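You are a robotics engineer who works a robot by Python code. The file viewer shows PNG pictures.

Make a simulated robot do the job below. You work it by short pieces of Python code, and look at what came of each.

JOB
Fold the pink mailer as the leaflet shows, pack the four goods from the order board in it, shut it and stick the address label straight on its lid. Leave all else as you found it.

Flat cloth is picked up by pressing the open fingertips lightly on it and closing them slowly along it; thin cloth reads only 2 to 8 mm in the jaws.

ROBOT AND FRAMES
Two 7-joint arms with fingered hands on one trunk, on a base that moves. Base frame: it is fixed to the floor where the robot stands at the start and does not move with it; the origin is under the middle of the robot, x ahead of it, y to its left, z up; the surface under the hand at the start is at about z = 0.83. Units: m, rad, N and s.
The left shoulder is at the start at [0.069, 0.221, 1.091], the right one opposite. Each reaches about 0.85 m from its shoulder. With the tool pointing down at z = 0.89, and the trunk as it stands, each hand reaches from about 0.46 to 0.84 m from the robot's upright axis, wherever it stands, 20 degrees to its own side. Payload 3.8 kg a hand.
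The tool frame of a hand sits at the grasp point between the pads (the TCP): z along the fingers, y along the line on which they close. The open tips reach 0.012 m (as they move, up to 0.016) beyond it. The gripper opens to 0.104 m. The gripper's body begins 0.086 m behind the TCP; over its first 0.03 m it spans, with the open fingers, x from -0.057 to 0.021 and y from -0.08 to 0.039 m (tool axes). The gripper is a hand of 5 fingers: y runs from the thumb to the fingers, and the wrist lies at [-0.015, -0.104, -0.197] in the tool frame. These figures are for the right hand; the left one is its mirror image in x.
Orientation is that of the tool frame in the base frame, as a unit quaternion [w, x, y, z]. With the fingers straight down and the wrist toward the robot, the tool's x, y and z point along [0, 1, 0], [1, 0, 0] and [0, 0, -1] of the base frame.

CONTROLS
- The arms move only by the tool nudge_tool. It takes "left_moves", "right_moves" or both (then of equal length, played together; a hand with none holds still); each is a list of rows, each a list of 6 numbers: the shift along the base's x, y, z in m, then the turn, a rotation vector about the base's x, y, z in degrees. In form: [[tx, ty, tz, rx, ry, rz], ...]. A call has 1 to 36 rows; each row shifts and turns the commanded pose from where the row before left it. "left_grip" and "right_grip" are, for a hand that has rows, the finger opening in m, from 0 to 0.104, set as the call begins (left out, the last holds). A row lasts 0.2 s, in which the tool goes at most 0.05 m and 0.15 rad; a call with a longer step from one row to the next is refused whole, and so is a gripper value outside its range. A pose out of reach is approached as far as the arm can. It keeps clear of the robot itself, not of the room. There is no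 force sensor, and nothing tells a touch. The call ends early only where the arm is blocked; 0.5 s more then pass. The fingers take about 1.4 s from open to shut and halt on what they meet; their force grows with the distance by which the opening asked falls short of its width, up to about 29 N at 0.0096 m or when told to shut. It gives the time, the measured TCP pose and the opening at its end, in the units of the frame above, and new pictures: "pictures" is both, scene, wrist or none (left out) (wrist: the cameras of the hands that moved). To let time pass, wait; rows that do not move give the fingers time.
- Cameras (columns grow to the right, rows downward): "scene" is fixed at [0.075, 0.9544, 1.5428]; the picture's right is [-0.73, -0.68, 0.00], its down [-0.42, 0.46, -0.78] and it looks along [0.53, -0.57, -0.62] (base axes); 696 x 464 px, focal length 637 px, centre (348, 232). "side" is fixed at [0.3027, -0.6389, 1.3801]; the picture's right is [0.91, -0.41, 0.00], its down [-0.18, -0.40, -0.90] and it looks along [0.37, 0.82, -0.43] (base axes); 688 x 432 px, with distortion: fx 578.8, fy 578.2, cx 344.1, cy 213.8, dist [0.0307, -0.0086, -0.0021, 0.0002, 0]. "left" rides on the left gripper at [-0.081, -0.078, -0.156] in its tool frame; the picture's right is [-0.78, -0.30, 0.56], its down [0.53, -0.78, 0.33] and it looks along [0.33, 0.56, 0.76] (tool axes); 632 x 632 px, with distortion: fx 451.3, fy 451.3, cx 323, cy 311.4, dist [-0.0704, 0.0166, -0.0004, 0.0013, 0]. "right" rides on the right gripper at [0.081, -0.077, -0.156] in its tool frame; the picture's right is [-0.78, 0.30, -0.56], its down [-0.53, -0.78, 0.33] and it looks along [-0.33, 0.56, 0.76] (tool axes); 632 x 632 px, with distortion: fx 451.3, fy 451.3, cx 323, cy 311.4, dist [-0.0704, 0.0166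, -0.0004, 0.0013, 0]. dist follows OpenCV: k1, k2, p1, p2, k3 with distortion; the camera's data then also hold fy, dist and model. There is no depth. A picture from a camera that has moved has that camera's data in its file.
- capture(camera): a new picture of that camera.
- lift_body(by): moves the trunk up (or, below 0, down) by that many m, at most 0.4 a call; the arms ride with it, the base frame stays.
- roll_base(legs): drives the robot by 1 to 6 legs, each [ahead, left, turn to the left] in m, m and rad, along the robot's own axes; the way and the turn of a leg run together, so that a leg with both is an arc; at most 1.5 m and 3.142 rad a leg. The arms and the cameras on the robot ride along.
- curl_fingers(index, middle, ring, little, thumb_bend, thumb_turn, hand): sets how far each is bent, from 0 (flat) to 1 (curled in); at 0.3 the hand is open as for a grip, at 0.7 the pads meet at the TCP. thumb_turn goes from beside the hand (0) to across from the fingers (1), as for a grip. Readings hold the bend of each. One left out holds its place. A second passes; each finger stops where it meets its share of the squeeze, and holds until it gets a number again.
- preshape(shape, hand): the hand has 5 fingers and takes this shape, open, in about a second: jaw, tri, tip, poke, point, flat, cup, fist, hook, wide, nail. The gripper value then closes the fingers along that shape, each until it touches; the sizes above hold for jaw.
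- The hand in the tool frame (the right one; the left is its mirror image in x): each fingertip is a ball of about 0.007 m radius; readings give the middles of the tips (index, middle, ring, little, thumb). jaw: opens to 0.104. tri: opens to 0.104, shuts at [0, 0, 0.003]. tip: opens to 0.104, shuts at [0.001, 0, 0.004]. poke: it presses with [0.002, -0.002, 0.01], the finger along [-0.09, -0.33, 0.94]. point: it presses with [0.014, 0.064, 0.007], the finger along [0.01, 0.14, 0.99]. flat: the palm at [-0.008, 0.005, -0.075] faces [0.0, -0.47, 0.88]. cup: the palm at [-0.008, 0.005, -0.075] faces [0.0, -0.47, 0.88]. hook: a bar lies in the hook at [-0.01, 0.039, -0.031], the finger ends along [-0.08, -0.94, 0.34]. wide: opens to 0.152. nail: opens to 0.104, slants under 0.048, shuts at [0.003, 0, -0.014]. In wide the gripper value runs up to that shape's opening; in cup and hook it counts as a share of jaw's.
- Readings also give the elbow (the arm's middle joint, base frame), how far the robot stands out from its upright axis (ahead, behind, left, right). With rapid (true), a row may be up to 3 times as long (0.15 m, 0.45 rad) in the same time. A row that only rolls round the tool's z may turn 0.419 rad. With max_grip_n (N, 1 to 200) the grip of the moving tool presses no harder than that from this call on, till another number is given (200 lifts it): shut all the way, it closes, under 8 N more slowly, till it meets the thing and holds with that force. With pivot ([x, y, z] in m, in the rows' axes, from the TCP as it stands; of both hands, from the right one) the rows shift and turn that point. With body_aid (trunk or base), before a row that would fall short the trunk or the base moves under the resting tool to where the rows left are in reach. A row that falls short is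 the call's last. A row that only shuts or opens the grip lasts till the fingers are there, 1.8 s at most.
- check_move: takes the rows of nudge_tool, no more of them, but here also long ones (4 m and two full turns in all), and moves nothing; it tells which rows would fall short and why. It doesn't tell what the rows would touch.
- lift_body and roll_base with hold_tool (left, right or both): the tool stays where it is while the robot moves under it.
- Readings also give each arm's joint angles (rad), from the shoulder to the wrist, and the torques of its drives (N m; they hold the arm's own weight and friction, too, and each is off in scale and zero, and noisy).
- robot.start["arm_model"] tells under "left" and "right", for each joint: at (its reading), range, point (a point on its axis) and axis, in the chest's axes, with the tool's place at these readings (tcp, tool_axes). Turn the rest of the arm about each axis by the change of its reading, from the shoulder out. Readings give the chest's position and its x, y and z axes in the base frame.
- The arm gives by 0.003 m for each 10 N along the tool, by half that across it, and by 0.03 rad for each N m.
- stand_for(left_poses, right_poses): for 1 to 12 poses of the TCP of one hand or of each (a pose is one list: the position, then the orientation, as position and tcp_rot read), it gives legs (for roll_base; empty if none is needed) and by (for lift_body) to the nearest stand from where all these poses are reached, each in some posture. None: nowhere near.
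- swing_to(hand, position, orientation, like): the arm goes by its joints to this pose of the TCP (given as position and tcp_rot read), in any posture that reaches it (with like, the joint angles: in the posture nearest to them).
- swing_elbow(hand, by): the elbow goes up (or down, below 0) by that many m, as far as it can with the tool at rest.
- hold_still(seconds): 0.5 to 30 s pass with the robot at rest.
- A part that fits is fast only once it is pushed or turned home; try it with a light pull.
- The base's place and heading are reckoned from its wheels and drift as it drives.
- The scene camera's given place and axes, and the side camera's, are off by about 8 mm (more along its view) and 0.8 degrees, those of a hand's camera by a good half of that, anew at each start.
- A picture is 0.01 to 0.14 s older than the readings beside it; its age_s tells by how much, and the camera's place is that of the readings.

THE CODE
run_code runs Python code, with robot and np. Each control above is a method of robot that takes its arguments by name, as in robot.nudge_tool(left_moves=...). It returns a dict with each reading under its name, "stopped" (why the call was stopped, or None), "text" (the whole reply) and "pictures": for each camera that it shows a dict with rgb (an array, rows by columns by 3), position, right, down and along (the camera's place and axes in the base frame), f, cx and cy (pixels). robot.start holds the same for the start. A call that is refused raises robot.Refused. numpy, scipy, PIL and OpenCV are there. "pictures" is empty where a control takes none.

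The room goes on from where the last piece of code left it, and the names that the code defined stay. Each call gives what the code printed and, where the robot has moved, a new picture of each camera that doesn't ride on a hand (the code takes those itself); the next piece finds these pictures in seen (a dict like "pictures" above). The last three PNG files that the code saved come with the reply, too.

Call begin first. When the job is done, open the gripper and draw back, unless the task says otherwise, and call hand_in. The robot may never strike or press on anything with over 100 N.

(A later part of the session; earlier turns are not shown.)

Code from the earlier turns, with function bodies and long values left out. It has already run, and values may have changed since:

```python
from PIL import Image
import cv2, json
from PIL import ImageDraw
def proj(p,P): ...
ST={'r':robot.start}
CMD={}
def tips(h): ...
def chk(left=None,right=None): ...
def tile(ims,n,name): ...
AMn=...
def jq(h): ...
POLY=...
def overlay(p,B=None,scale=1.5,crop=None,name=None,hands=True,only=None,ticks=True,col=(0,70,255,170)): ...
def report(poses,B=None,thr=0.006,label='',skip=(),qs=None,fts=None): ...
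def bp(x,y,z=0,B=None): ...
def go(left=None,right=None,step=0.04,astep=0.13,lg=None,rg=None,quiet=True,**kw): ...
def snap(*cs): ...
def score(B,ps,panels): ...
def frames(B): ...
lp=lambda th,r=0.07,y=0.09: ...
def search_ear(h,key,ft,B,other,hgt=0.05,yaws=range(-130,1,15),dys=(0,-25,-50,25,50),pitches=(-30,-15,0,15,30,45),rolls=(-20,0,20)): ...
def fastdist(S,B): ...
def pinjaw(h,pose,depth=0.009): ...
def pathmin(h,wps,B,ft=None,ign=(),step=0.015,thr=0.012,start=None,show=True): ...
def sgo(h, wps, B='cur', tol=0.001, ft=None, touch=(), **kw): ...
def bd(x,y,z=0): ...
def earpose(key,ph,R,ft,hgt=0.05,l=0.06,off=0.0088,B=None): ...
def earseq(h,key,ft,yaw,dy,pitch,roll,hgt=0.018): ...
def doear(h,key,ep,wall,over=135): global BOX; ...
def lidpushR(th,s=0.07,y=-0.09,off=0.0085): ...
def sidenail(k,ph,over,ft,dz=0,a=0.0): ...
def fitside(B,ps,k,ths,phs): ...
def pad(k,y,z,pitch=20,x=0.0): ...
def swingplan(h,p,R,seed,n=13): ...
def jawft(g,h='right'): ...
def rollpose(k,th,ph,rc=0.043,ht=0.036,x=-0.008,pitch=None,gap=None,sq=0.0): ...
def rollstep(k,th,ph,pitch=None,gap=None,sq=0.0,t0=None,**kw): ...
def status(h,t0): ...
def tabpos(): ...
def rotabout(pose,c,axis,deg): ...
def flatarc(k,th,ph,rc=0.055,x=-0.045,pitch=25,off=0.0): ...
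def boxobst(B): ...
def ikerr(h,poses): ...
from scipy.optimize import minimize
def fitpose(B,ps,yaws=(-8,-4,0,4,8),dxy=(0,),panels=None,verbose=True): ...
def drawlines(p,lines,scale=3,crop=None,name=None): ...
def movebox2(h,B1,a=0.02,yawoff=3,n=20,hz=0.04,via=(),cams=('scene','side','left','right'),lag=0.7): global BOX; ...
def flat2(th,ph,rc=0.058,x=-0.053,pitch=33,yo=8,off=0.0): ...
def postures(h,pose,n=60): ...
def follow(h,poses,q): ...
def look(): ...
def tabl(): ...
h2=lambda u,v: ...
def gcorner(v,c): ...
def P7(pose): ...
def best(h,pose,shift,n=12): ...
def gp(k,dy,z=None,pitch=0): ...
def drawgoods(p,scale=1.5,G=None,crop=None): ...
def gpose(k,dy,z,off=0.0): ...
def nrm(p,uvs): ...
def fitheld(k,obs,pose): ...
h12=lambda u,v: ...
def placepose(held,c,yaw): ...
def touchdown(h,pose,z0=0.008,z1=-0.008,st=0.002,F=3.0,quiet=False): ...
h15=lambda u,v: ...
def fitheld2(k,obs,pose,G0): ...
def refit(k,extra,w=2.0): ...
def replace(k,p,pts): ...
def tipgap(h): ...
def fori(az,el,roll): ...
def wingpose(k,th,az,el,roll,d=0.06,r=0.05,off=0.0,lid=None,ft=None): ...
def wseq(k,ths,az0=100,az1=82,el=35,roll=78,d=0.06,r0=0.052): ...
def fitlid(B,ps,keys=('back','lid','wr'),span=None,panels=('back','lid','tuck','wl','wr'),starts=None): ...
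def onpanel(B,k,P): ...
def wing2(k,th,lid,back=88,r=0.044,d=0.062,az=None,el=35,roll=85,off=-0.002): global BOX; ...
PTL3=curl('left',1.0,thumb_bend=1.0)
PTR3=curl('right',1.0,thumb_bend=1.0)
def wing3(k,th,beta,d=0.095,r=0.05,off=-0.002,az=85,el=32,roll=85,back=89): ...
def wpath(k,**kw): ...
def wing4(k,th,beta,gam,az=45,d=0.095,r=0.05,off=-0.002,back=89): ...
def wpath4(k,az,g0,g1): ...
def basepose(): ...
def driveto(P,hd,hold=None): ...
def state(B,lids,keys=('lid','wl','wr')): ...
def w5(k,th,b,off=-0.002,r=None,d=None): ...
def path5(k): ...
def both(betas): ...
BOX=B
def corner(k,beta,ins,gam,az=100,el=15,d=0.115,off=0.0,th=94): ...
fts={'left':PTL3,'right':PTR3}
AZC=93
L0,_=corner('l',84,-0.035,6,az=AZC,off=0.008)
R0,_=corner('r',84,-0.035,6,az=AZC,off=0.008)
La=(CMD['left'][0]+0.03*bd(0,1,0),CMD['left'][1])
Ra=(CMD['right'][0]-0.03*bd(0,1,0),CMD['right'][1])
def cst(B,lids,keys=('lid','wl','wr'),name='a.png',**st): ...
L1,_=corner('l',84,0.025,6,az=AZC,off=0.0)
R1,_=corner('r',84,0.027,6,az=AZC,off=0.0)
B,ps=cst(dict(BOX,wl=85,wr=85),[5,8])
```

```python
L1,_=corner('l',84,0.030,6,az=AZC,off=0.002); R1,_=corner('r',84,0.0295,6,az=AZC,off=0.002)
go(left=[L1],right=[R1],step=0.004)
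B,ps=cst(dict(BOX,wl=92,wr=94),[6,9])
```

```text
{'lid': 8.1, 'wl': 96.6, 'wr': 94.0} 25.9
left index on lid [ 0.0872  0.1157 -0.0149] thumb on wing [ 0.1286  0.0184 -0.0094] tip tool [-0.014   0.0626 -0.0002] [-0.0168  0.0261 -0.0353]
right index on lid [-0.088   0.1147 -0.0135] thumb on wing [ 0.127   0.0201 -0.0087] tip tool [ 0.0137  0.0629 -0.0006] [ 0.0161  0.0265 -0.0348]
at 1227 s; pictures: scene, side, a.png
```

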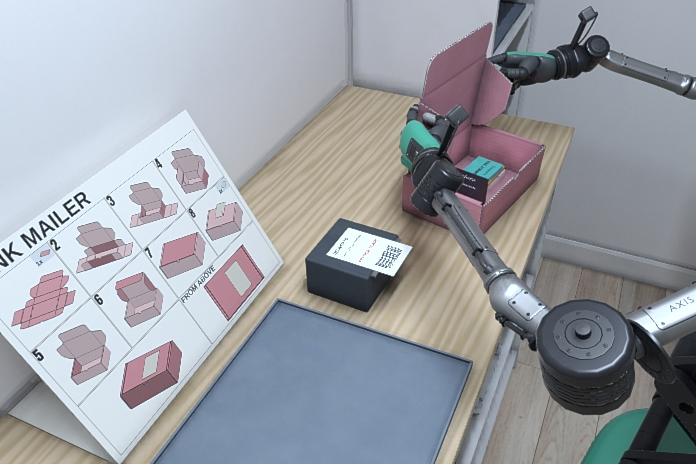

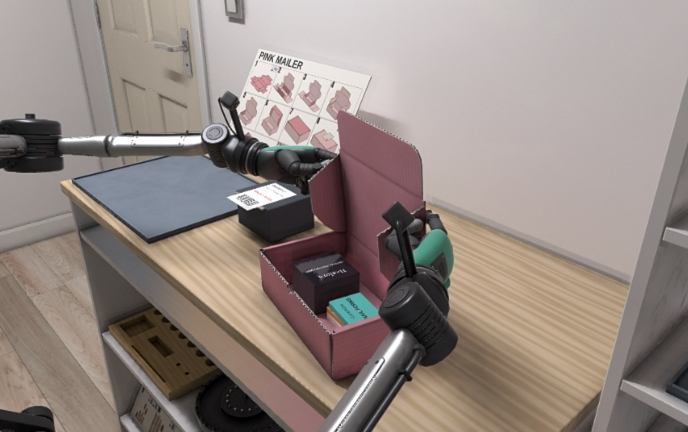

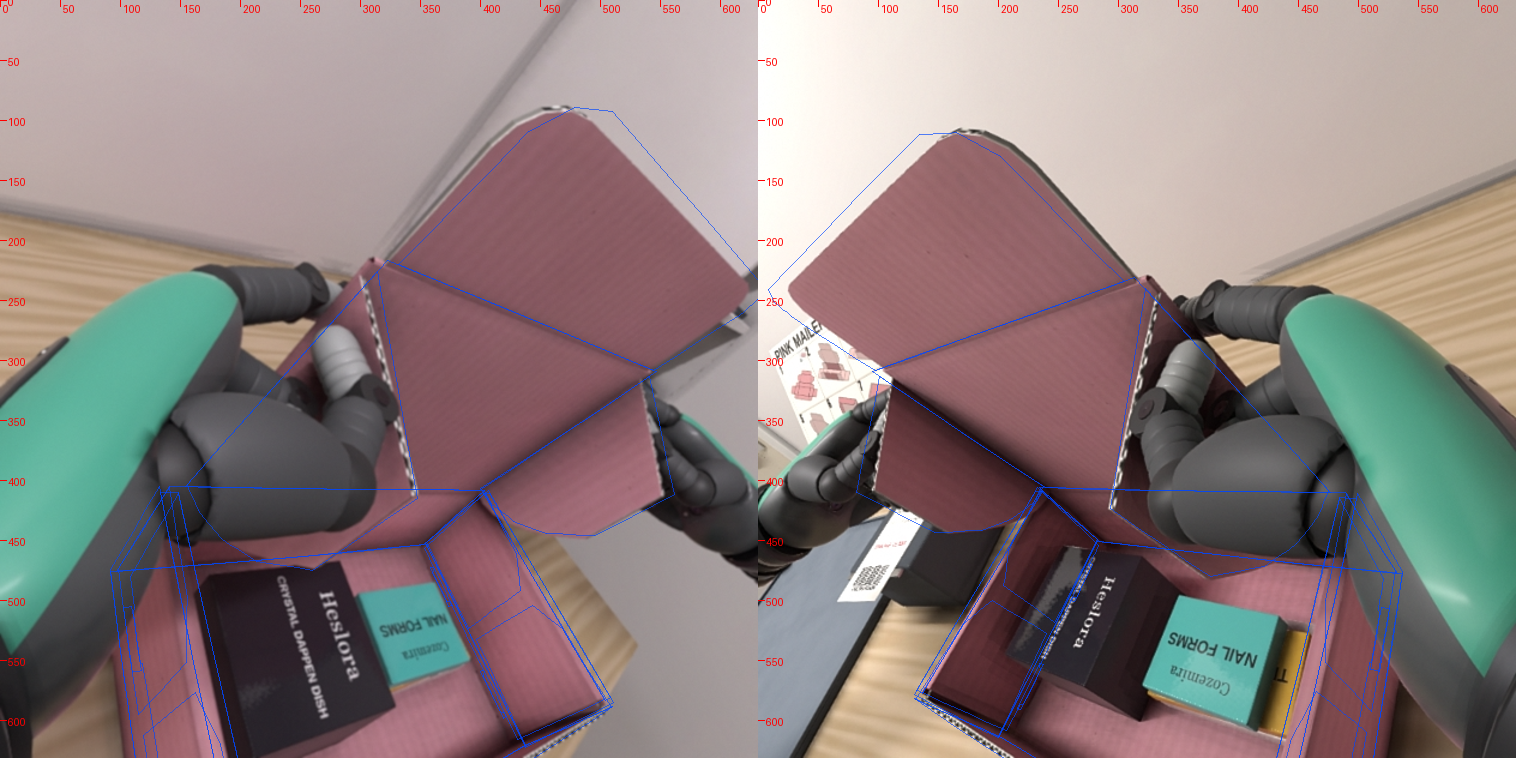

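```python
INS={'l':0.0298,'r':0.0298}
def gamof(b): return float(np.interp(b,[32,40,50,60,72,84],[44,38,32,25,16,6]))
def cw(b0,b1,off=0.002,n=None):
    n=n or max(1,int(abs(b1-b0)/3)); bs=np.linspace(b0,b1,n+1)[1:]
    return dict(left=[corner('l',b,INS['l'],gamof(b),az=AZC,off=off)[0] for b in bs],right=[corner('r',b,INS['r'],gamof(b),az=AZC,off=off)[0] for b in bs])
W=cw(84,69); print(chk(**W)[:60]); go(**W,step=0.008)
B,ps=cst(dict(BOX,wl=95,wr=94),[14,18,22,26])
```

```text
every row is in reach
left fingertips at the last pose, as n
{'lid': 21.1, 'wl': 95.3, 'wr': 94.3} 28.6
left index on lid [ 0.0856  0.116  -0.0113] thumb on wing [ 0.1291  0.0224 -0.0077] tip tool [-0.014   0.0626 -0.0002] [-0.0168  0.0261 -0.0353]
right index on lid [-0.0882  0.1145 -0.0101] thumb on wing [ 0.1271  0.0235 -0.0092] tip tool [ 0.0137  0.0629 -0.0006] [ 0.0161  0.0265 -0.0348]
at 1229 s; pictures: scene, side, a.png
```

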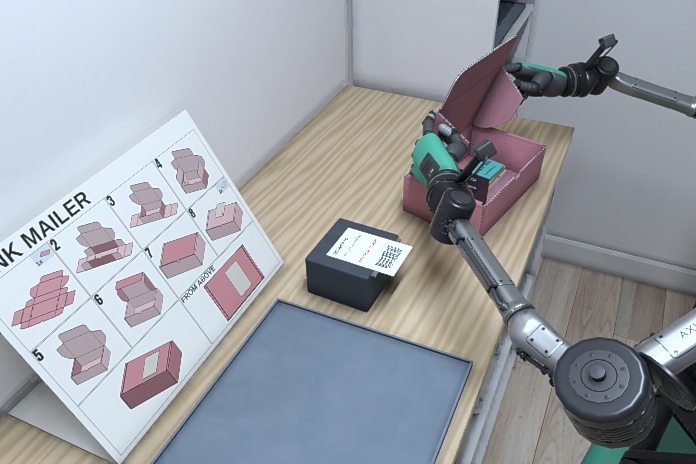

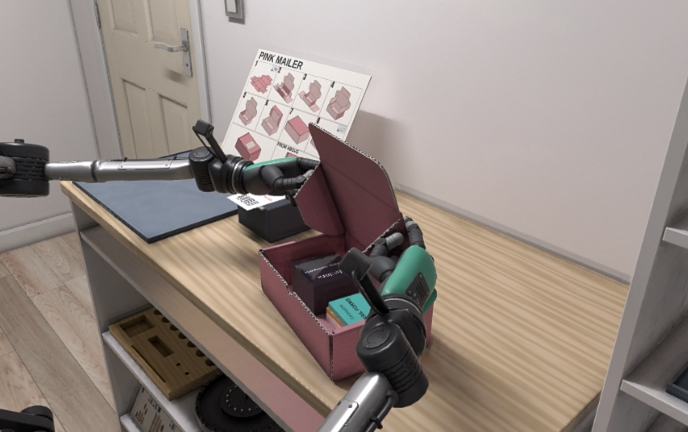

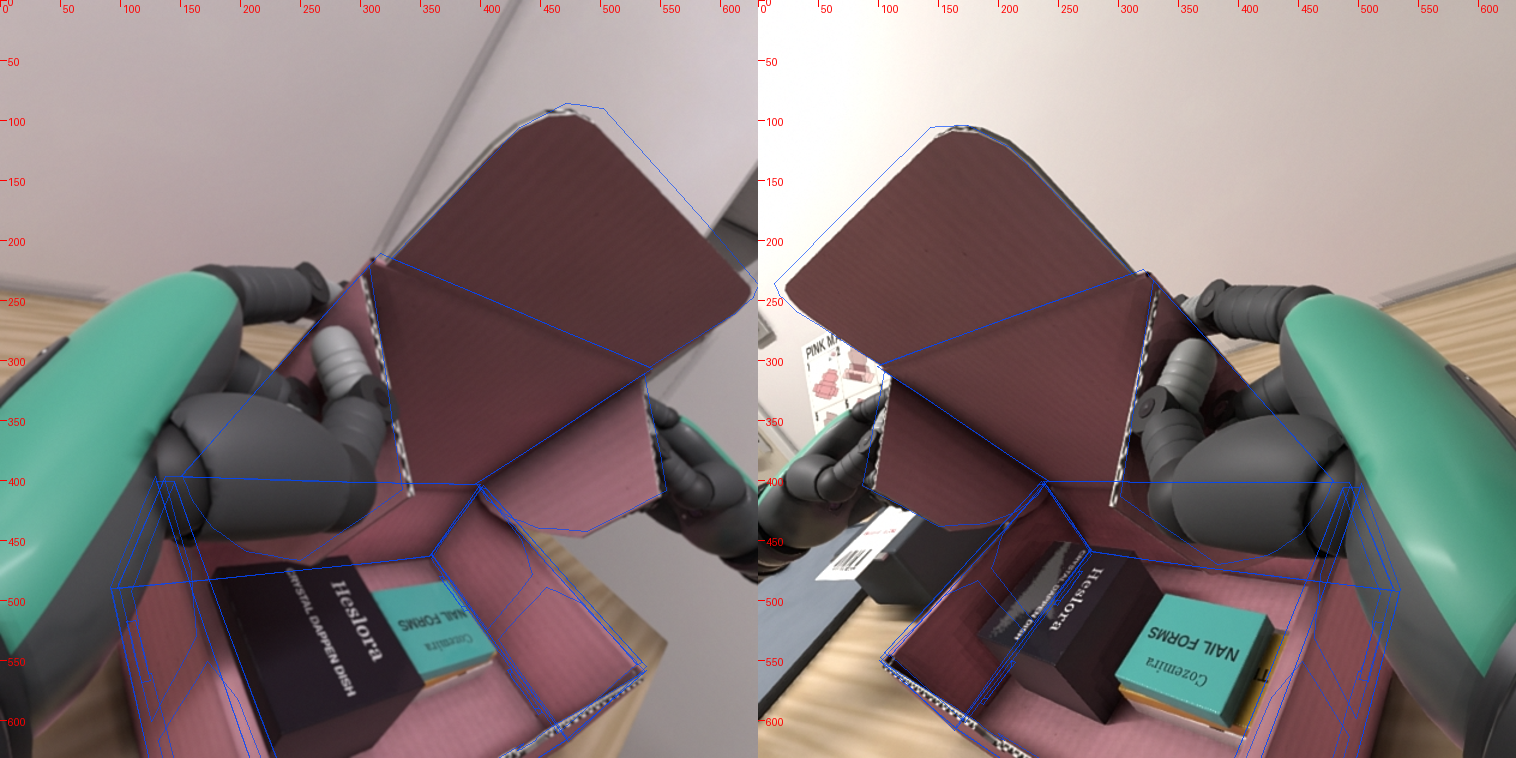

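```python
B=fitlid(B,ps,keys=('back','lid','wl','wr'),starts=[{'back':92,'lid':19},{'back':94,'lid':16}])
B2=fitpose(B,ps,[-12.6]) if False else None
W=cw(69,60); go(**W,step=0.006)
B,ps=cst(B,[22,26,30],keys=('back','lid','wl','wr'))
```

```text
{'back': 91.6, 'lid': 18.3, 'wl': 98.7, 'wr': 92.6} 28.3
{'back': 88.4, 'lid': 30.8, 'wl': 100.2, 'wr': 96.8} 31.7
left index on lid [ 0.086   0.1164 -0.0103] thumb on wing [ 0.1317  0.0231 -0.0095] tip tool [-0.0135  0.0637 -0.0007] [-0.0173  0.0263 -0.0354]
right index on lid [-0.0887  0.1159 -0.009 ] thumb on wing [ 0.1296  0.0235 -0.0109] tip tool [ 0.0137  0.0629 -0.0006] [ 0.0161  0.0265 -0.0348]
at 1230 s; pictures: scene, side, a.png
```

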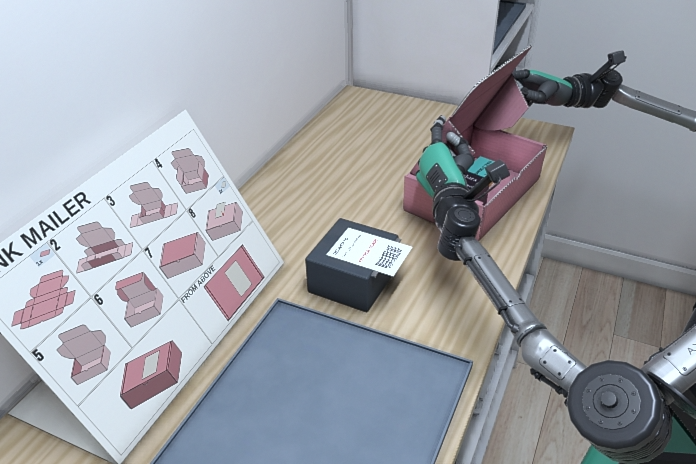

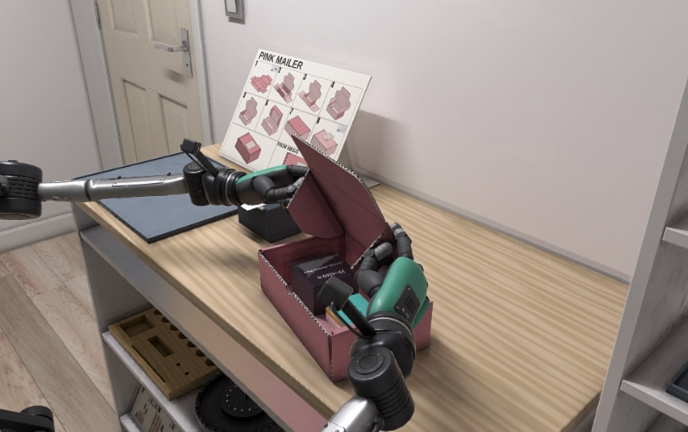

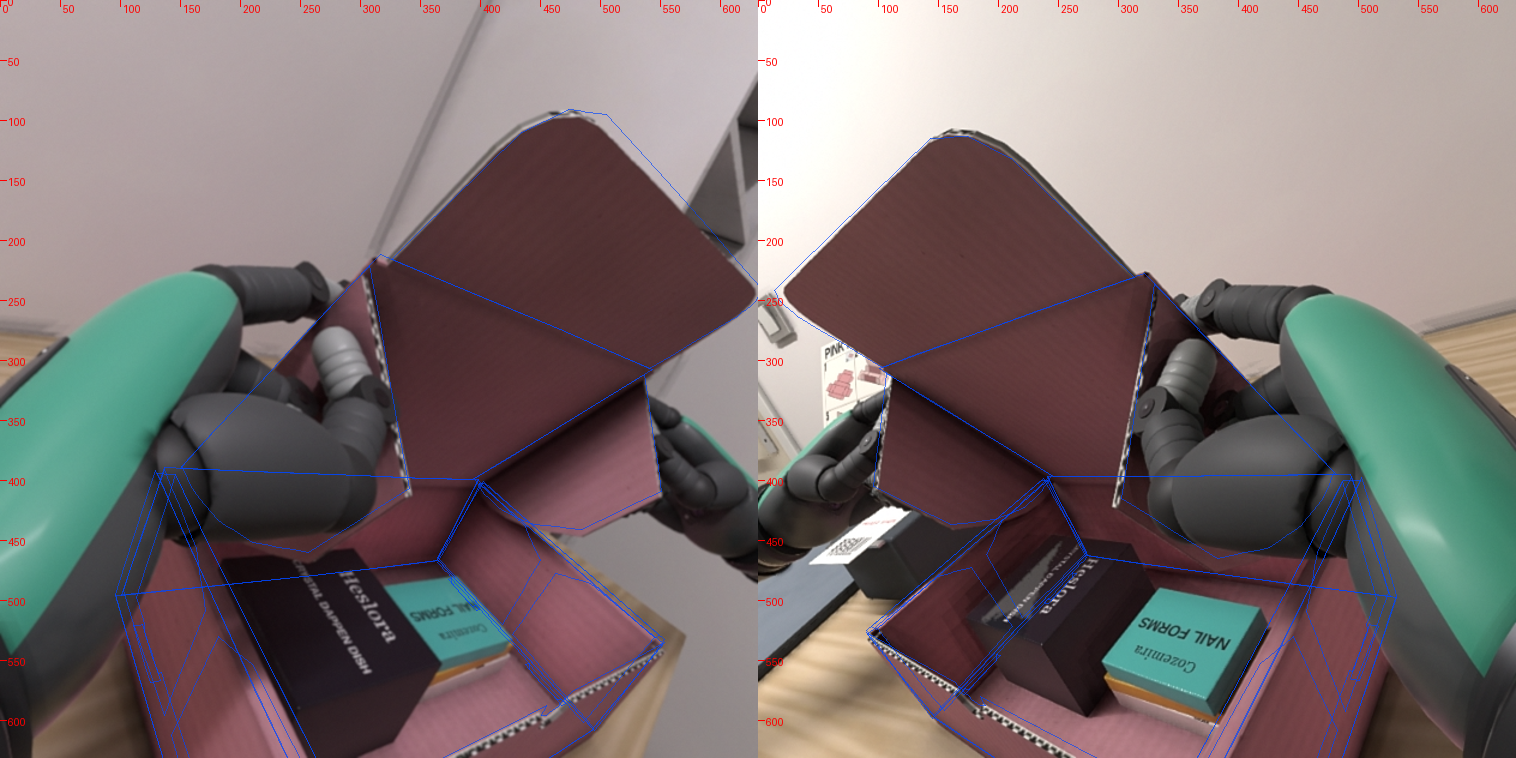

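```python
def fitall(B,ps,keys=('x','y','yaw','lid','wl','wr'),panels=None,starts=None):
    keys=list(keys); best=None; sc=np.array([0.001 if k in 'xyz' else 0.5 if k=='yaw' else 1.0 for k in keys]); panels=panels or ['back','lid','wl','wr','front','sl','sr','pl','pr','tuck']
    for st in (starts or [{}]):
        B0=dict(B,**st); v0=np.array([B0[k] for k in keys],float)/sc
        f=lambda v:-score(dict(B0,**dict(zip(keys,v*sc))),ps,list(panels))
        r=minimize(f,v0,method='Nelder-Mead',options=dict(initial_simplex=np.vstack([v0,v0+2.5*np.eye(len(keys))]),xatol=0.15,fatol=0.01,maxfev=400))
        if best is None or r.fun<best[0]: best=(r.fun,dict(B0,**dict(zip(keys,map(float,r.x*sc)))))
    print({k:round(best[1][k],4 if k in 'xyz' else 1) for k in keys},round(-best[0],1)); return best[1]
Bh=fitall(dict(B,back=89.5,lid=29),ps[:2],starts=[{'x':0.572},{'x':0.568},{'x':0.565}])
Bf=fitall(dict(B,back=89.5,lid=29),ps[2:],starts=[{'x':0.574,'y':0.0265},{'x':0.570,'y':0.0265},{'x':0.566,'y':0.0265}])
tile([overlay(ps[0],Bh,3,(330,280,600,550)),overlay(ps[1],Bh,3,(50,280,320,550)),overlay(ps[0],None,3,(330,280,600,550)),overlay(ps[1],None,3,(50,280,320,550))],2,'a.png')
```

```text
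{'x': 0.5703, 'y': 0.0228, 'yaw': -13.2, 'lid': 29.1, 'wl': 101.3, 'wr': 97.9} 22.7
{'x': 0.5728, 'y': 0.0275, 'yaw': -12.8, 'lid': 29.5, 'wl': 100.2, 'wr': 98.7} 34.1
at 1230 s; pictures: a.png
```

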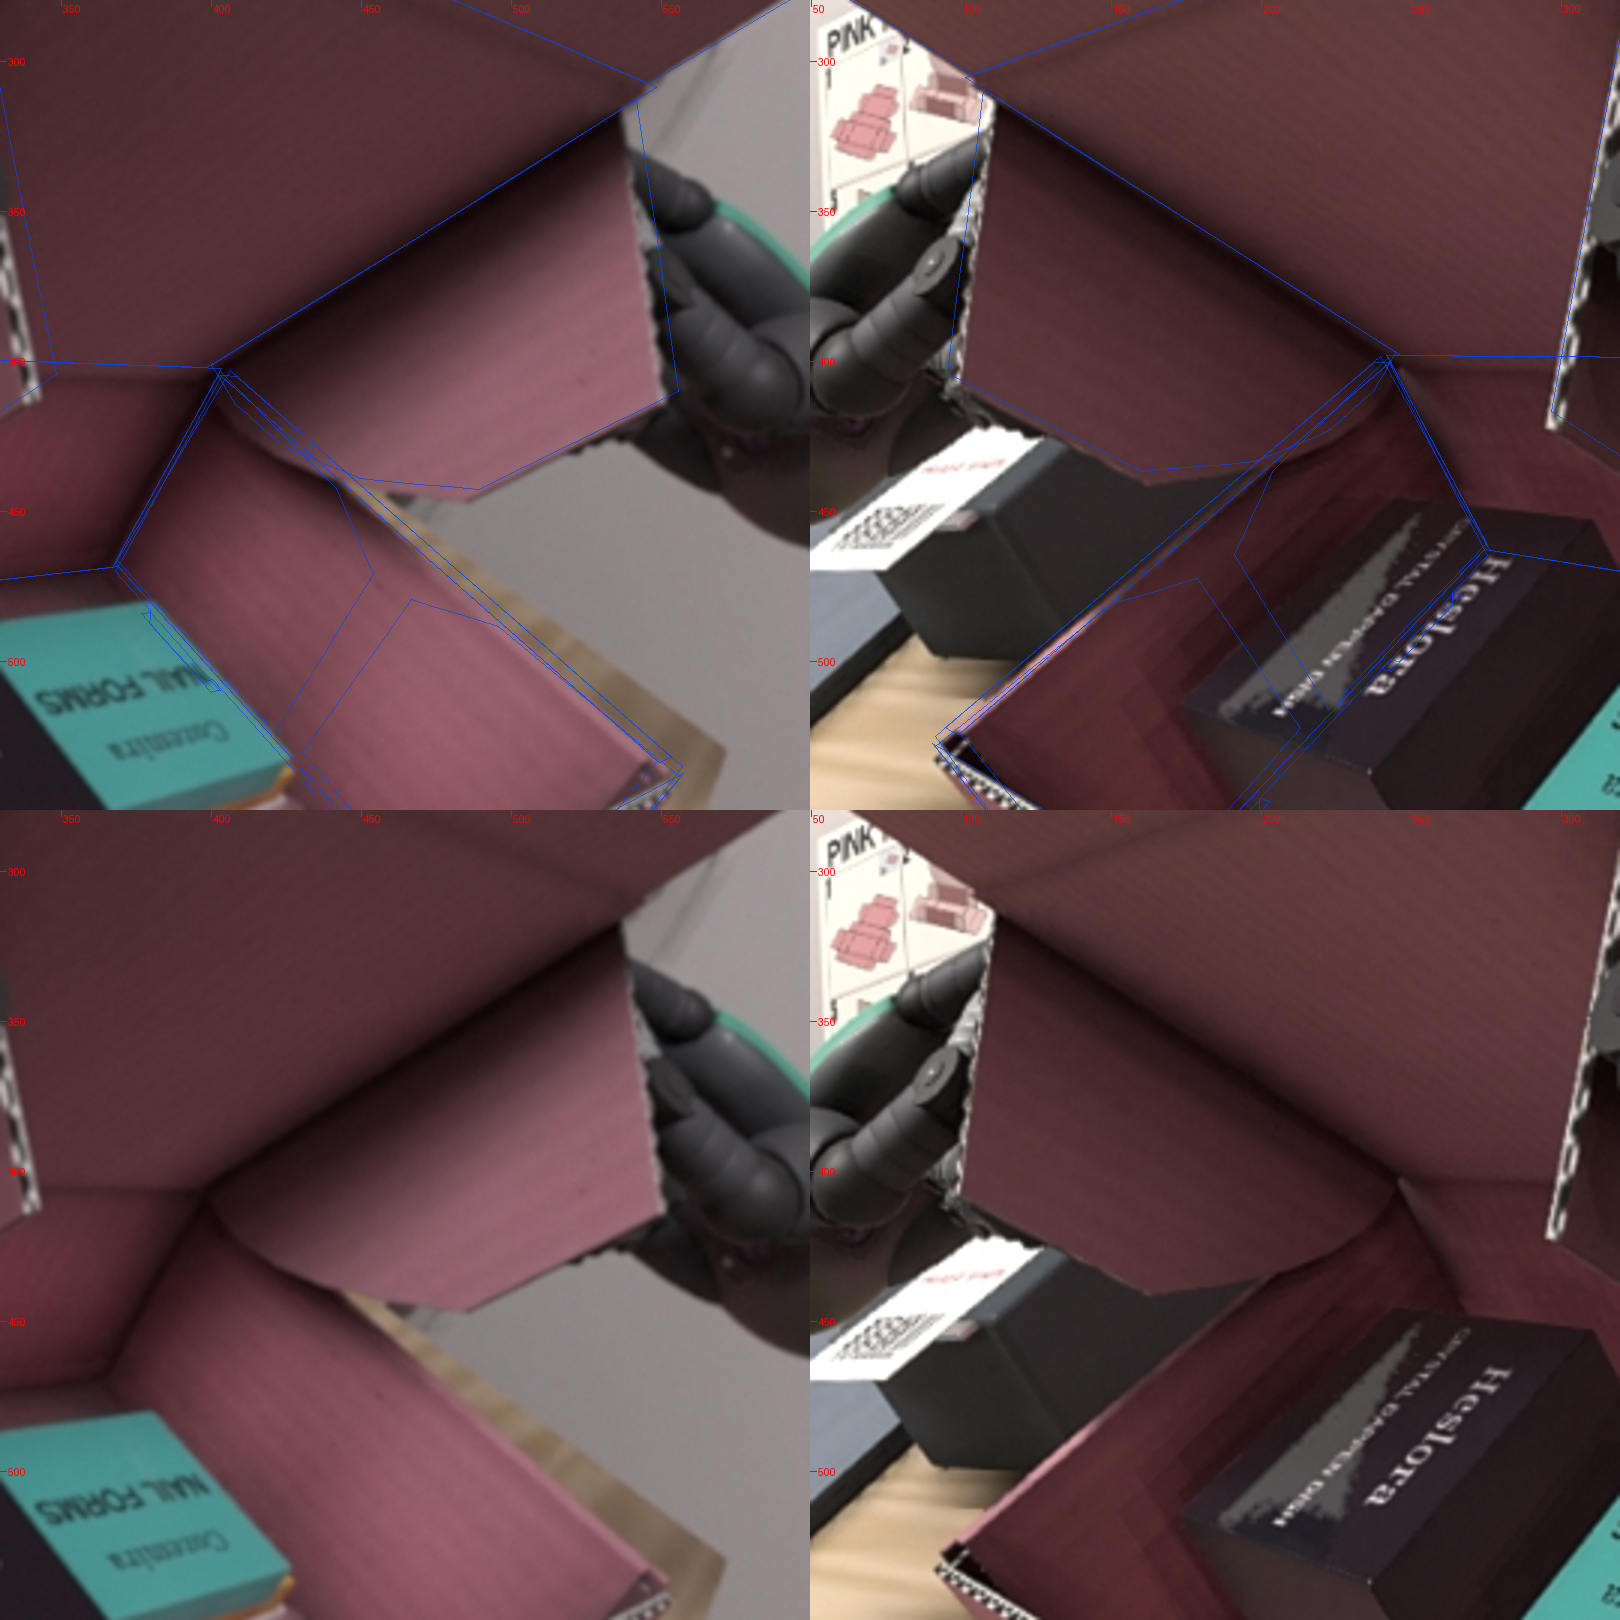

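```python
BOX.update(x=0.5703,y=0.0240,yaw=-12.7)
INS={'l':0.0285,'r':0.0290}
W=cw(60,40,off=0.001); print(chk(**W)[:60])
qs={'left':jq('left'),'right':jq('right')}
for L_,R_ in list(zip(W['left'],W['right']))[::2]+[(W['left'][-1],W['right'][-1])]: report({'left':L_,'right':R_},None,fts=fts,thr=0.02,qs=qs)
```

```text
every row is in reach
left fingertips at the last pose, as n
 L-R 158 (indextip,indextip)
 L-R 158 (indextip,indextip)
 L-R 159 (indextip,indextip)
 L-R 159 (indextip,indextip)
at 1230 s; pictures: scene, side
```

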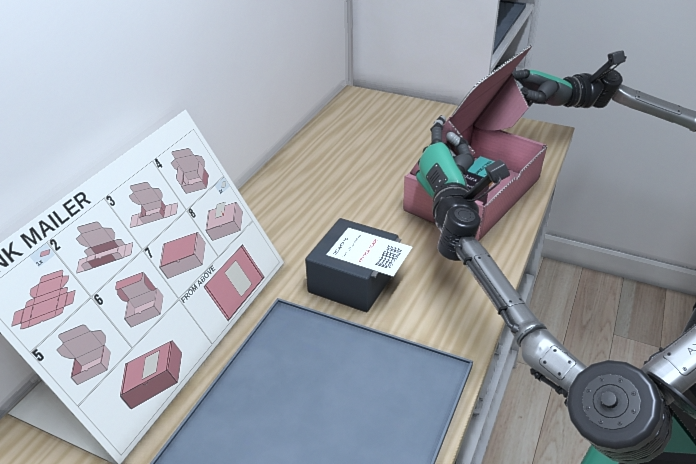

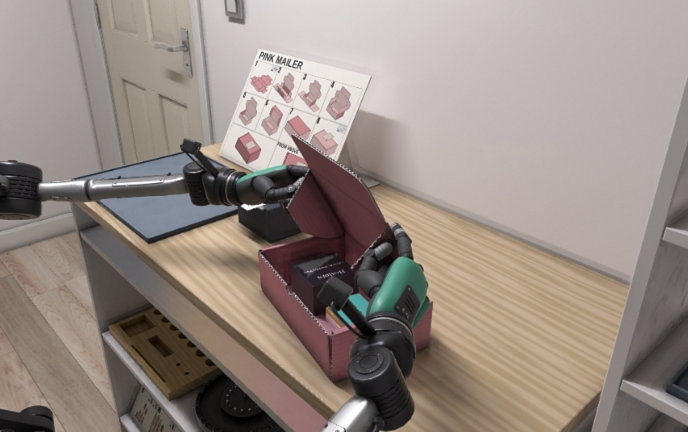

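```python
go(**W,step=0.007)
ps=snap('left','right','scene','side')
Bh=fitall(dict(BOX,wl=95,wr=95),ps[:2],starts=[{'lid':46},{'lid':50}])
Bf=fitall(dict(BOX,wl=95,wr=95,x=0.5728,y=0.0275),ps[2:],starts=[{'lid':46},{'lid':50}])
tile([overlay(p,Bh,1.2) for p in ps[:2]],2,'a.png'); print(jq('left'),jq('right'))
```

```text
{'x': 0.5677, 'y': 0.0244, 'yaw': -13.0, 'lid': 49.2, 'wl': 93.7, 'wr': 97.4} 20.1
{'x': 0.5698, 'y': 0.027, 'yaw': -12.8, 'lid': 48.6, 'wl': 100.5, 'wr': 96.3} 36.3
[ 0.337  0.682 -0.333  1.78   2.431 -0.538 -0.768] [ 0.323  0.504 -0.176  1.726  2.143 -0.726 -0.585]
at 1232 s; pictures: scene, side, a.png
```

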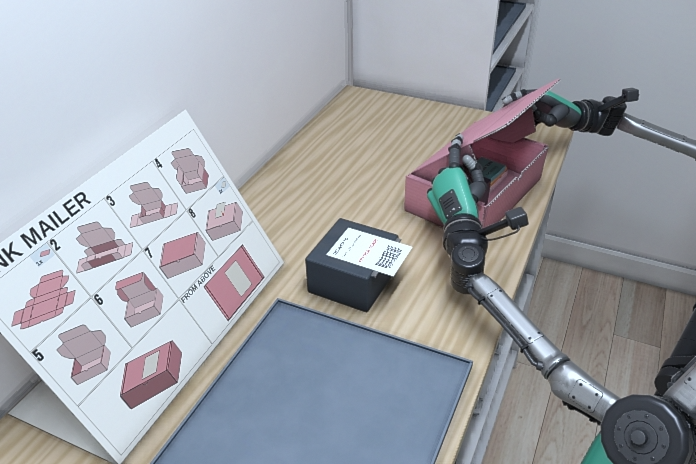

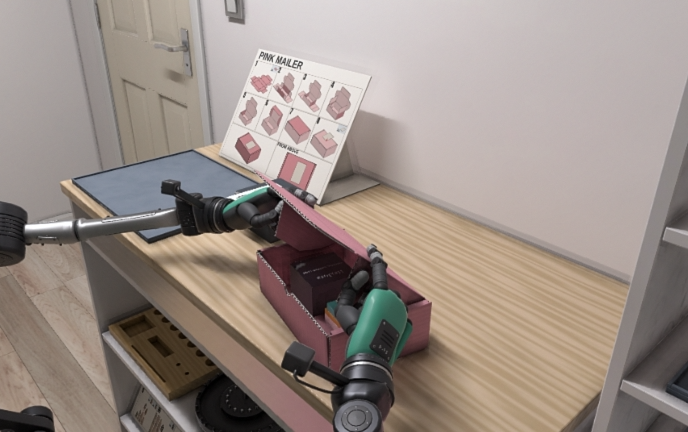

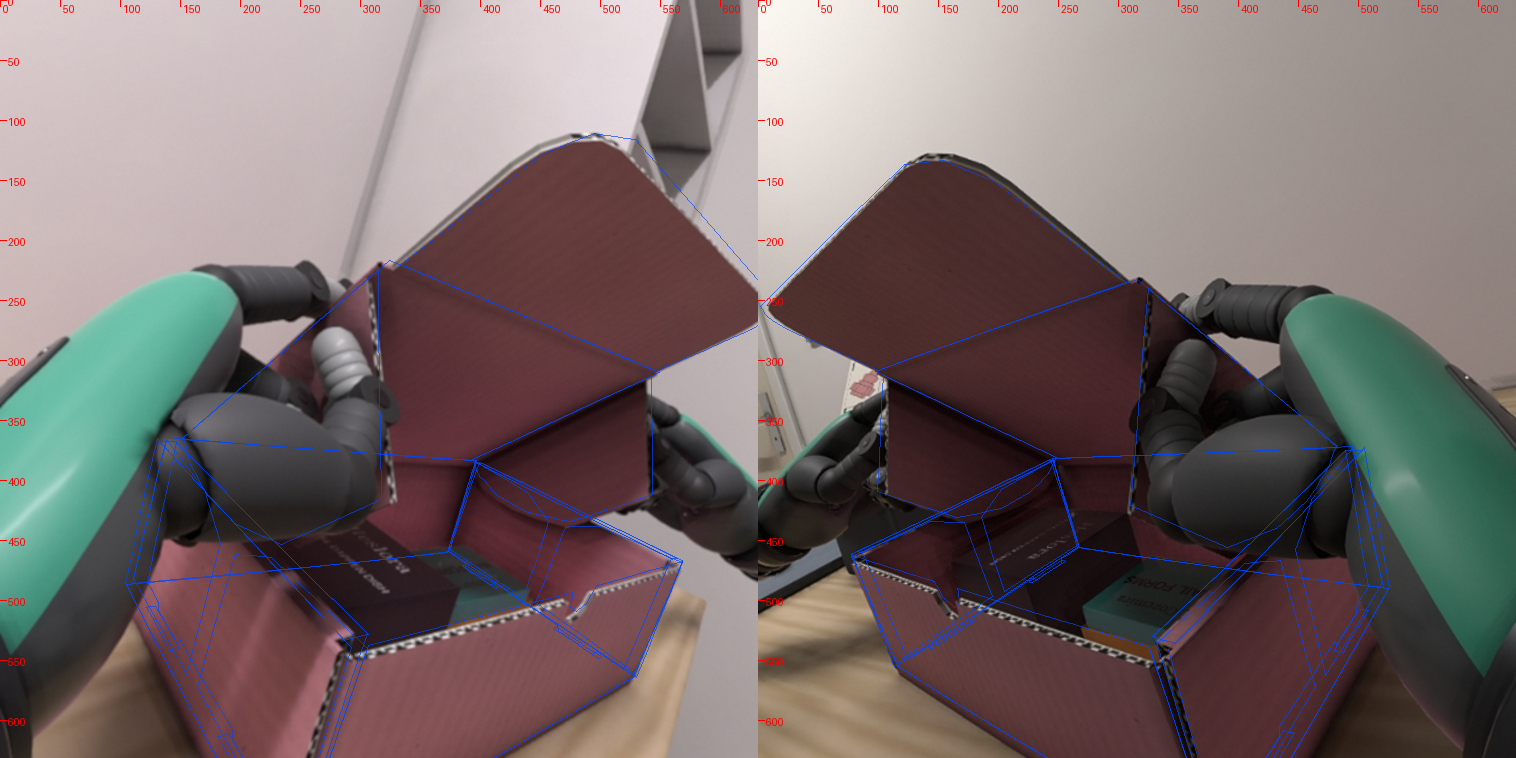

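```python
BOX.update(x=0.5677,y=0.0242,yaw=-12.8,lid=49,wl=88,wr=88)
def shift(h,v): return (CMD[h][0]+np.array(v),CMD[h][1])
go(left=[shift('left',0.012*bd(0,1,0))],right=[shift('right',-0.012*bd(0,1,0))],step=0.004)
go(left=[shift('left',0.05*bd(0,1,0)+np.array([0,0,0.008]))],step=0.012)
ps=snap('left','right','scene','side')
Bh=fitall(BOX,ps[:2],starts=[{'lid':44},{'lid':48}])
Bf=fitall(dict(BOX,x=0.5698,y=0.027),ps[2:],starts=[{'lid':44},{'lid':48}])
tile([overlay(p,Bh,1.2) for p in ps[:2]],2,'a.png'); print(onpanel(Bh,'lid',tips('right')[0])); print(ST['r']['text'])
```

```text
{'x': 0.569, 'y': 0.0279, 'yaw': -13.2, 'lid': 48.3, 'wl': 89.5, 'wr': 85.5} 24.6
{'x': 0.5697, 'y': 0.0268, 'yaw': -12.9, 'lid': 47.1, 'wl': 89.5, 'wr': 87.6} 37.1
[-0.1025  0.1134 -0.008 ]
time: 1234.6
left_position: [0.5487, 0.2021, 0.9539]
left_tcp_rot: [0.583, 0.668, 0.414, -0.205]
left_finger_gap: 0.0349
left_shape: fingers
left_bend: [0.29, 1.0, 1.0, 1.0, 1.0, 0.87]
left_fingertips: [[-0.0141, 0.0619, 0.0002], [0.0098, -0.0072, -0.0572], [0.025, -0.0095, -0.0635], [0.0373, -0.0104, -0.0668], [-0.0172, 0.0257, -0.0336]]
left_joint angles: [0.271, 0.721, -0.166, 1.74, 2.438, -0.688, -0.717]
left_joint torques: [7.01, 8.44, 6.68, 5.74, 0.89, 0.0, -0.07]
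left_elbow: [0.1051, 0.4232, 0.9094]
right_position: [0.5725, -0.0591, 0.9463]
right_tcp_rot: [-0.26, 0.348, 0.704, 0.561]
right_finger_gap: 0.0354
right_shape: fingers
right_bend: [0.28, 1.0, 1.0, 1.0, 1.0, 0.87]
right_fingertips: [[0.0141, 0.063, 0.0006], [-0.0097, -0.0069, -0.0572], [-0.0246, -0.0103, -0.0622], [-0.0372, -0.0101, -0.0677], [0.0161, 0.0265, -0.0348]]
right_joint angles: [0.318, 0.513, -0.154, 1.717, 2.157, -0.75, -0.588]
right_joint torques: [9.31, 4.06, 4.34, 5.97, 0.69, -0.12, -0.03]
right_elbow: [0.1773, -0.3425, 0.878]
left joints allow a turn about the tool's z of: [2.443, -0.698]
trunk travel left (down, up): [-0.206, 0.25]
robot x, y, heading: [0.0306, 0.0069, 0.075]
stands out: [0.593, 0.356, 0.484, 0.431]
chest position: [0.0436, 0.009, 1.1324]
chest axes: [[0.9837, 0.0731, -0.1642], [-0.0741, 0.9972, 0.0], [0.1638, 0.0122, 0.9864]]
at 1235 s; pictures: scene, side, a.png
```

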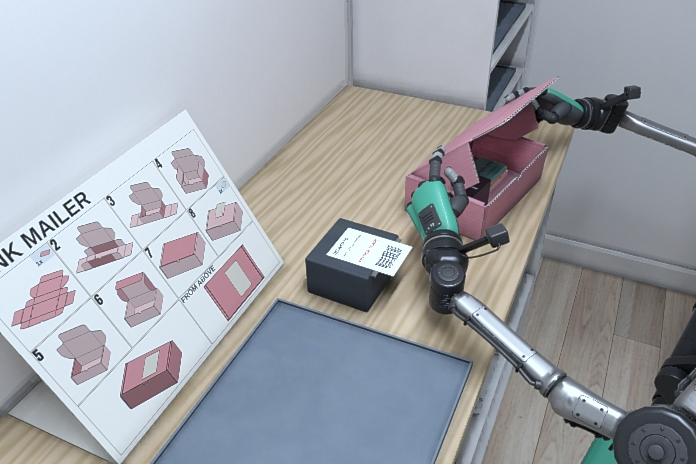

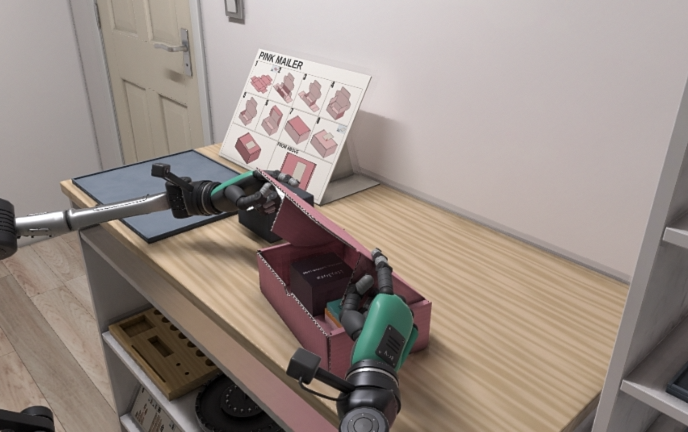

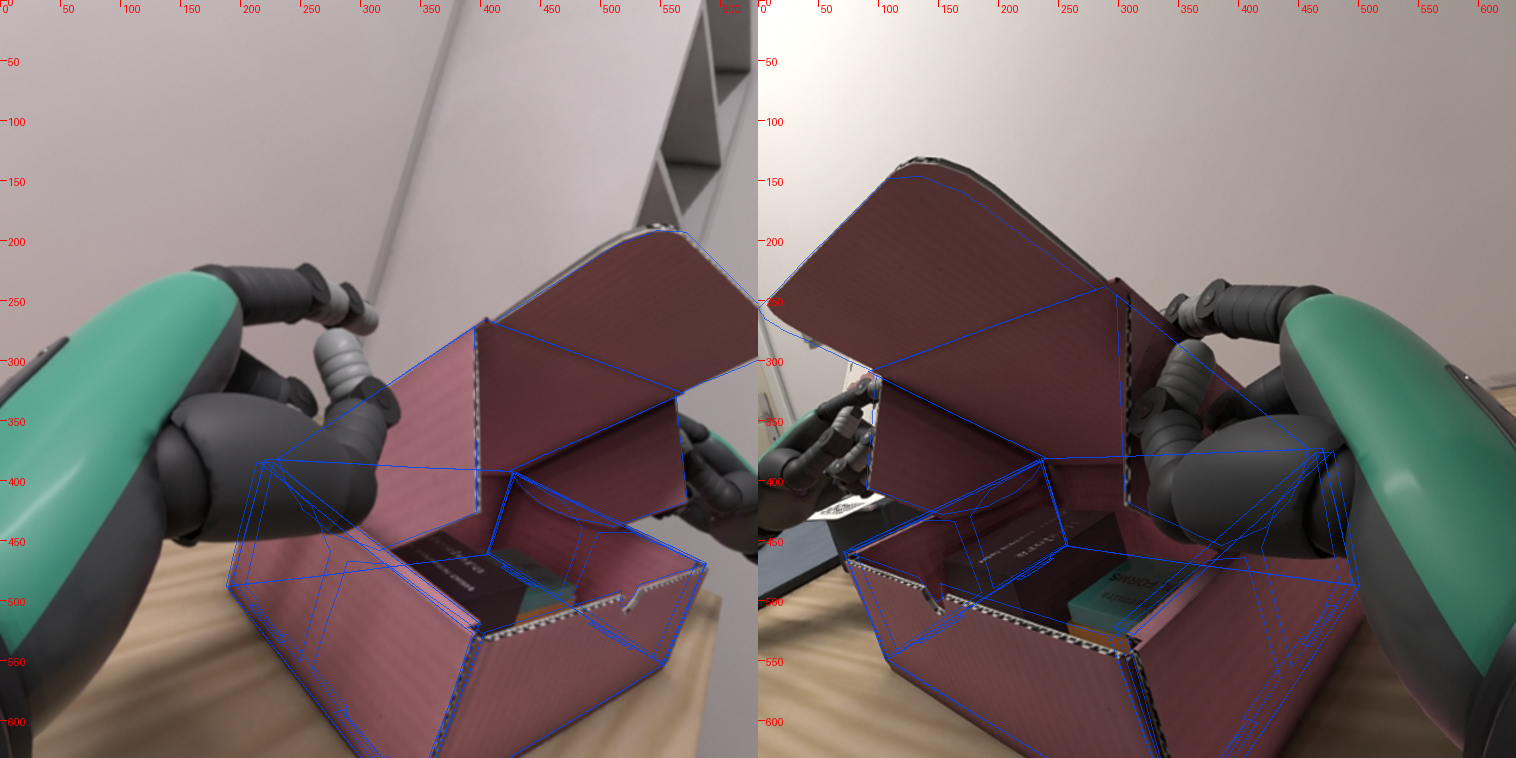

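```python
print(POLY['tuck'],POLY['front'])
def rect(p,B,k,a0,a1,d0,d1,res=0.0004,n=0.0):
    f=frames(B)[k]; A,D=np.meshgrid(np.arange(a1,a0,-res),np.arange(d1,d0,-res)); P=f.o+A[...,None]*f.a+D[...,None]*f.d+n*f.n
    uv=proj(p,P.reshape(-1,3)).reshape(*A.shape,2).astype(np.float32); uv[np.isnan(uv)]=-10
    im=Image.fromarray(cv2.remap(p['rgb'],uv[...,0],uv[...,1],cv2.INTER_CUBIC)); d=ImageDraw.Draw(im,'RGBA')
    for a in np.arange(np.ceil(a0/0.02)*0.02,a1,0.02): x=(a1-a)/res; d.line([(x,0),(x,im.height)],fill=(0,255,255,60)); d.text((x+2,2),'%.0f'%(a*1000),fill=(255,255,0))
    for b in np.arange(np.ceil(d0/0.01)*0.01,d1,0.01): y=(d1-b)/res; d.line([(0,y),(im.width,y)],fill=(0,255,255,60)); d.text((2,y+1),'%.0f'%(b*1000),fill=(255,255,0))
    return im
Bm=dict(BOX,x=0.5685,y=0.0255,yaw=-13,lid=47.8)
tile([rect(p,Bm,'front',-0.14,0.14,-0.01,0.1) for p in ps[:2]]+[rect(p,Bm,'tuck',-0.14,0.14,-0.02,0.09) for p in ps[:2]],2,'a.png')
```

```text
[(-0.11, 0), (-0.11, 0.055), (-0.104, 0.067), (-0.092, 0.073), (0.092, 0.073), (0.104, 0.067), (0.11, 0.055), (0.11, 0)] [(-0.1225, 0), (-0.1225, 0.078), (-0.011, 0.078), (-0.007, 0.07), (0, 0.067), (0.007, 0.07), (0.011, 0.078), (0.1225, 0.078), (0.1225, 0)]
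at 1235 s; pictures: a.png
```

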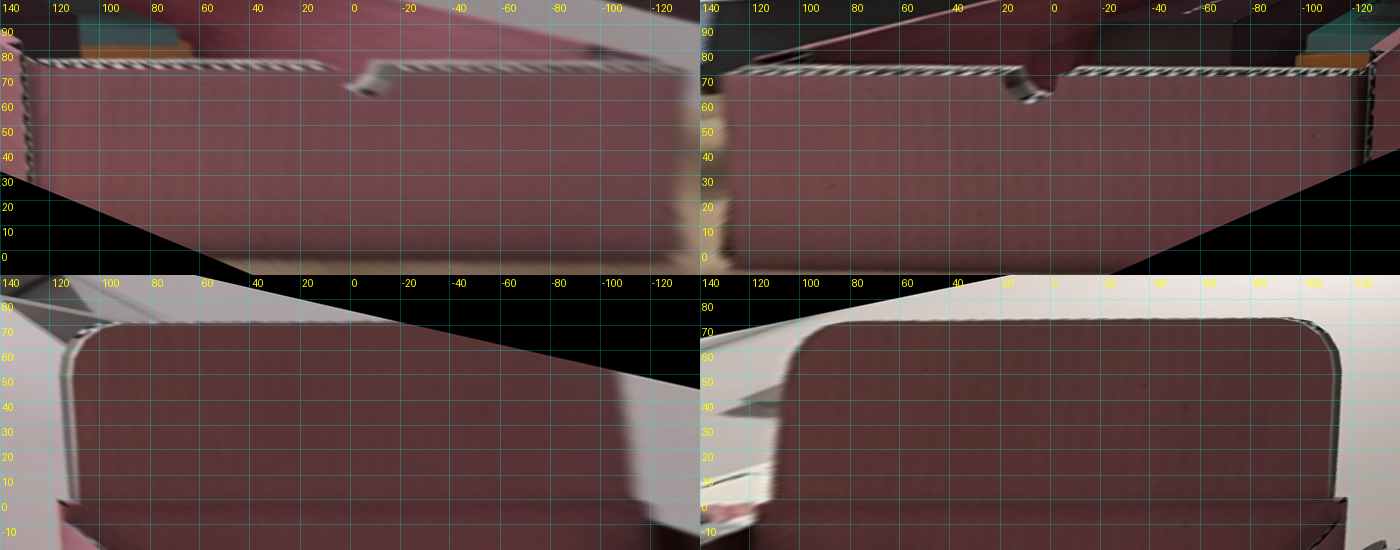

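```python
BOX.update(x=0.5675,y=0.0252,yaw=-13,lid=47.8,wl=88,wr=88,tuck=1)
PTL3=np.array(ST['r']['left_fingertips']); PTR3=np.array(ST['r']['right_fingertips']); fts={'left':PTL3,'right':PTR3}
def Bof(beta,theta): return dict(BOX,lid=180-BOX['back']-beta,tuck=theta)
def tuckpose(beta,theta,s,el,az=-35,off=0.0,a=0.0,roll=0,k='tuck'):
    P=frames(Bof(beta,theta))[k].P(a,s,-0.0088-off); R=fori(az,el,roll); return (P-R@PTL3[0],R)
def rpose(P,az,el,roll=0):
    R=fori(az,el,roll); return (np.array(P)-R@PTR3[0],R)
TP=[(42,1,0.056,72),(30,2,0.056,68),(15,3,0.056,62),(1,5,0.056,58),(1,25,0.055,54),(2,45,0.054,49),(5,63,0.053,44),(10,78,0.052,38),(18,88,0.052,33),(27,97,0.052,29),(31,105,0.052,26),(24,106,0.052,26),(20,105,0.052,26)]
for az in(-25,-45):
    print('az',az); qs={'left':np.array([0.6,0.8,-0.6,1.9,1.3,-1.0,0.5])}
    for b,t,s,el in TP:
        report({'left':tuckpose(b,t,s,el,az)},Bof(b,t),fts=fts,thr=0.006,label='b%d t%d'%(b,t),qs=qs); print('     ',np.round(qs['left'],2))
print(AMn['left']['rng'])
for az,el in((45,75),(60,70),(75,65),(90,70),(60,85)):
    qs={'right':jq('right')}
    for nm,P,B_ in(('pin',bp(0.065,0,0.078+0.009),Bof(5,60)),('stop',bp(0.0788+0.009,0,0.062),Bof(31,105))):
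        report({'right':rpose(P,az,el)},B_,fts=fts,thr=0.006,label='%s az%d el%d'%(nm,az,el),qs=qs); print('     ',np.round(qs['right'],2))
```

```text
az -25
b42 t1 L/tuck:index 6,indextip 2
      [ 1.2   0.69 -0.8   2.37  0.74 -1.56  0.85]
b30 t2 left IK 0.010 | L/tuck:indextip 2
      [ 1.08  0.78 -0.89  2.48  0.56 -1.46  0.93]
b15 t3 left IK 0.042 | L/tuck:indextip 2
      [ 1.04  0.9  -1.17  2.48  0.21 -1.26  1.12]
b1 t5 left IK 0.026 | L/tuck:indextip 2
      [ 0.96  0.98 -1.43  2.48 -0.23 -1.12  1.34]
b1 t25 L/tuck:indextip 2
      [ 0.89  1.   -1.48  2.48 -0.44 -1.07  1.43]
b2 t45 L/tuck:indextip 2
      [ 0.82  0.99 -1.49  2.4  -0.65 -1.    1.55]
b5 t63 L/tuck:indextip 2
      [ 0.79  0.96 -1.49  2.31 -0.82 -0.97  1.66]
b10 t78 L/tuck:indextip 2
      [ 0.77  0.94 -1.48  2.24 -0.99 -0.95  1.78]
b18 t88 L/tuck:indextip 2
      [ 0.77  0.92 -1.47  2.22 -1.09 -0.95  1.84]
b27 t97 L/tuck:indextip 2
      [ 0.79  0.91 -1.45  2.2  -1.14 -0.95  1.88]
b31 t105 L/tuck:indextip 2
      [ 0.79  0.89 -1.44  2.15 -1.2  -0.95  1.94]
b24 t106 L/tuck:indextip 2
      [ 0.77  0.87 -1.46  2.1  -1.27 -0.96  1.99]
b20 t105 L/front:index 3,indextip 4 | L/tuck:indextip 2
      [ 0.76  0.86 -1.47  2.08 -1.3  -0.97  2.01]
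az -45
b42 t1 L/tuck:index 6,indextip 2
      [ 1.08  0.79 -0.63  2.24  1.09 -1.28  0.37]
b30 t2 L/tuck:indextip 2
      [ 0.87  0.9  -0.61  2.4   0.96 -1.11  0.42]
b15 t3 left IK 0.003 | L/tuck:indextip 2
      [ 0.57  1.01 -0.61  2.48  0.7  -0.83  0.46]
b1 t5 L/tuck:indextip 2
      [ 0.32  1.02 -0.63  2.45  0.43 -0.59  0.5 ]
b1 t25 L/tuck:indextip 2
      [ 0.21  0.99 -0.62  2.39  0.31 -0.45  0.5 ]
b2 t45 L/tuck:indextip 2
      [ 0.14  0.92 -0.61  2.29  0.22 -0.29  0.49]
b5 t63 L/tuck:indextip 2
      [ 0.12  0.86 -0.59  2.21  0.17 -0.15  0.48]
b10 t78 L/tuck:indextip 2
      [ 0.1   0.8  -0.57  2.14  0.14 -0.02  0.46]
b18 t88 L/tuck:indextip 2,ring 5,little 4
      [ 0.11  0.75 -0.55  2.11  0.13  0.05  0.46]
b27 t97 L/front:ring 6,little 6 | L/tuck:indextip 2,ring 3,little 2
      [ 0.14  0.72 -0.54  2.08  0.13  0.1   0.46]
b31 t105 L/front:ring 1,little -1 | L/tuck:indextip 2,ring 3,little 2
      [ 0.16  0.69 -0.55  2.04  0.13  0.16  0.45]
b24 t106 L/front:middle 2,ring -4,little -6 | L/tuck:indextip 2,ring 6,little 4 | L/table:wrist 3
      [ 0.14  0.67 -0.56  1.99  0.11  0.21  0.44]
b20 t105 L/front:index 1,indextip 4,middle 3,ring -3,little -4 | L/tuck:index 6,indextip 2,little 5 | L/table:wrist -1,flange -2
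      [ 0.13  0.66 -0.56  1.96  0.11  0.23  0.43]
[[-1.1519  2.9671]
 [-0.4014  2.5656]
 [-2.5656  2.5656]
 [ 0.0349  2.5133]
 [-2.8623  2.8623]
 [-2.0071  2.0071]
 [-3.002   3.002 ]]
pin az45 el75 R/lid:indextip 1
      [ 1.11  0.63 -0.89  1.65  1.11 -0.94 -0.03]
stop az45 el75 R/back:index -2,indextip 1,middle -0,ring 3 | R/lid:flange 4,index -2,middle -7,middletip -5,ring -6,ringtip 2,little 2,thumb -15,thumbtip -2 | R/wr:flange 4
      [ 1.11  0.58 -0.91  1.52  1.13 -0.88 -0.12]
pin az60 el70 R/lid:indextip 1
      [ 1.07  0.56 -0.77  1.43  1.46 -0.97 -0.61]
stop az60 el70 R/back:index -2,indextip 1,middle -6,ring -4 | R/lid:cam 3,index -2,middle -6,middletip -2,ring -4,thumb -13,thumbtip -3 | R/wr:thumb 3
      [ 1.09  0.48 -0.78  1.27  1.49 -0.95 -0.73]
pin az75 el65 R/lid:indextip 1
      [ 1.13  0.39 -0.65  1.06  1.69 -1.19 -1.1 ]
stop az75 el65 R/back:index -1,indextip 1,middle 3,middletip 4,thumb 1,thumbtip -1 | R/lid:index -1,middle 3,middletip 4,thumb -14,thumbtip -4 | R/wr:thumb -5
      [ 1.19  0.3  -0.65  0.82  1.7  -1.2  -1.25]
pin az90 el70 R/lid:indextip 1
      [ 1.54  0.07 -0.72  0.19  1.71 -1.51 -1.59]
stop az90 el70 right IK 0.020 | R/back:index 2,indextip 1,thumb -1,thumbtip 1 | R/lid:index 2,thumb -1,thumbtip 1
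      [ 1.48  0.09 -0.7   0.25  1.69 -1.43 -1.6 ]
pin az60 el85 R/lid:indextip 1
      [ 1.29  0.5  -0.92  1.33  1.38 -1.19 -0.45]
stop az60 el85 R/back:index 1,indextip 1 | R/lid:index 1,middle 3,thumb -2,thumbtip 0
      [ 1.29  0.43 -0.93  1.17  1.38 -1.15 -0.55]
at 1235 s; pictures: none, as the robot has not moved
```

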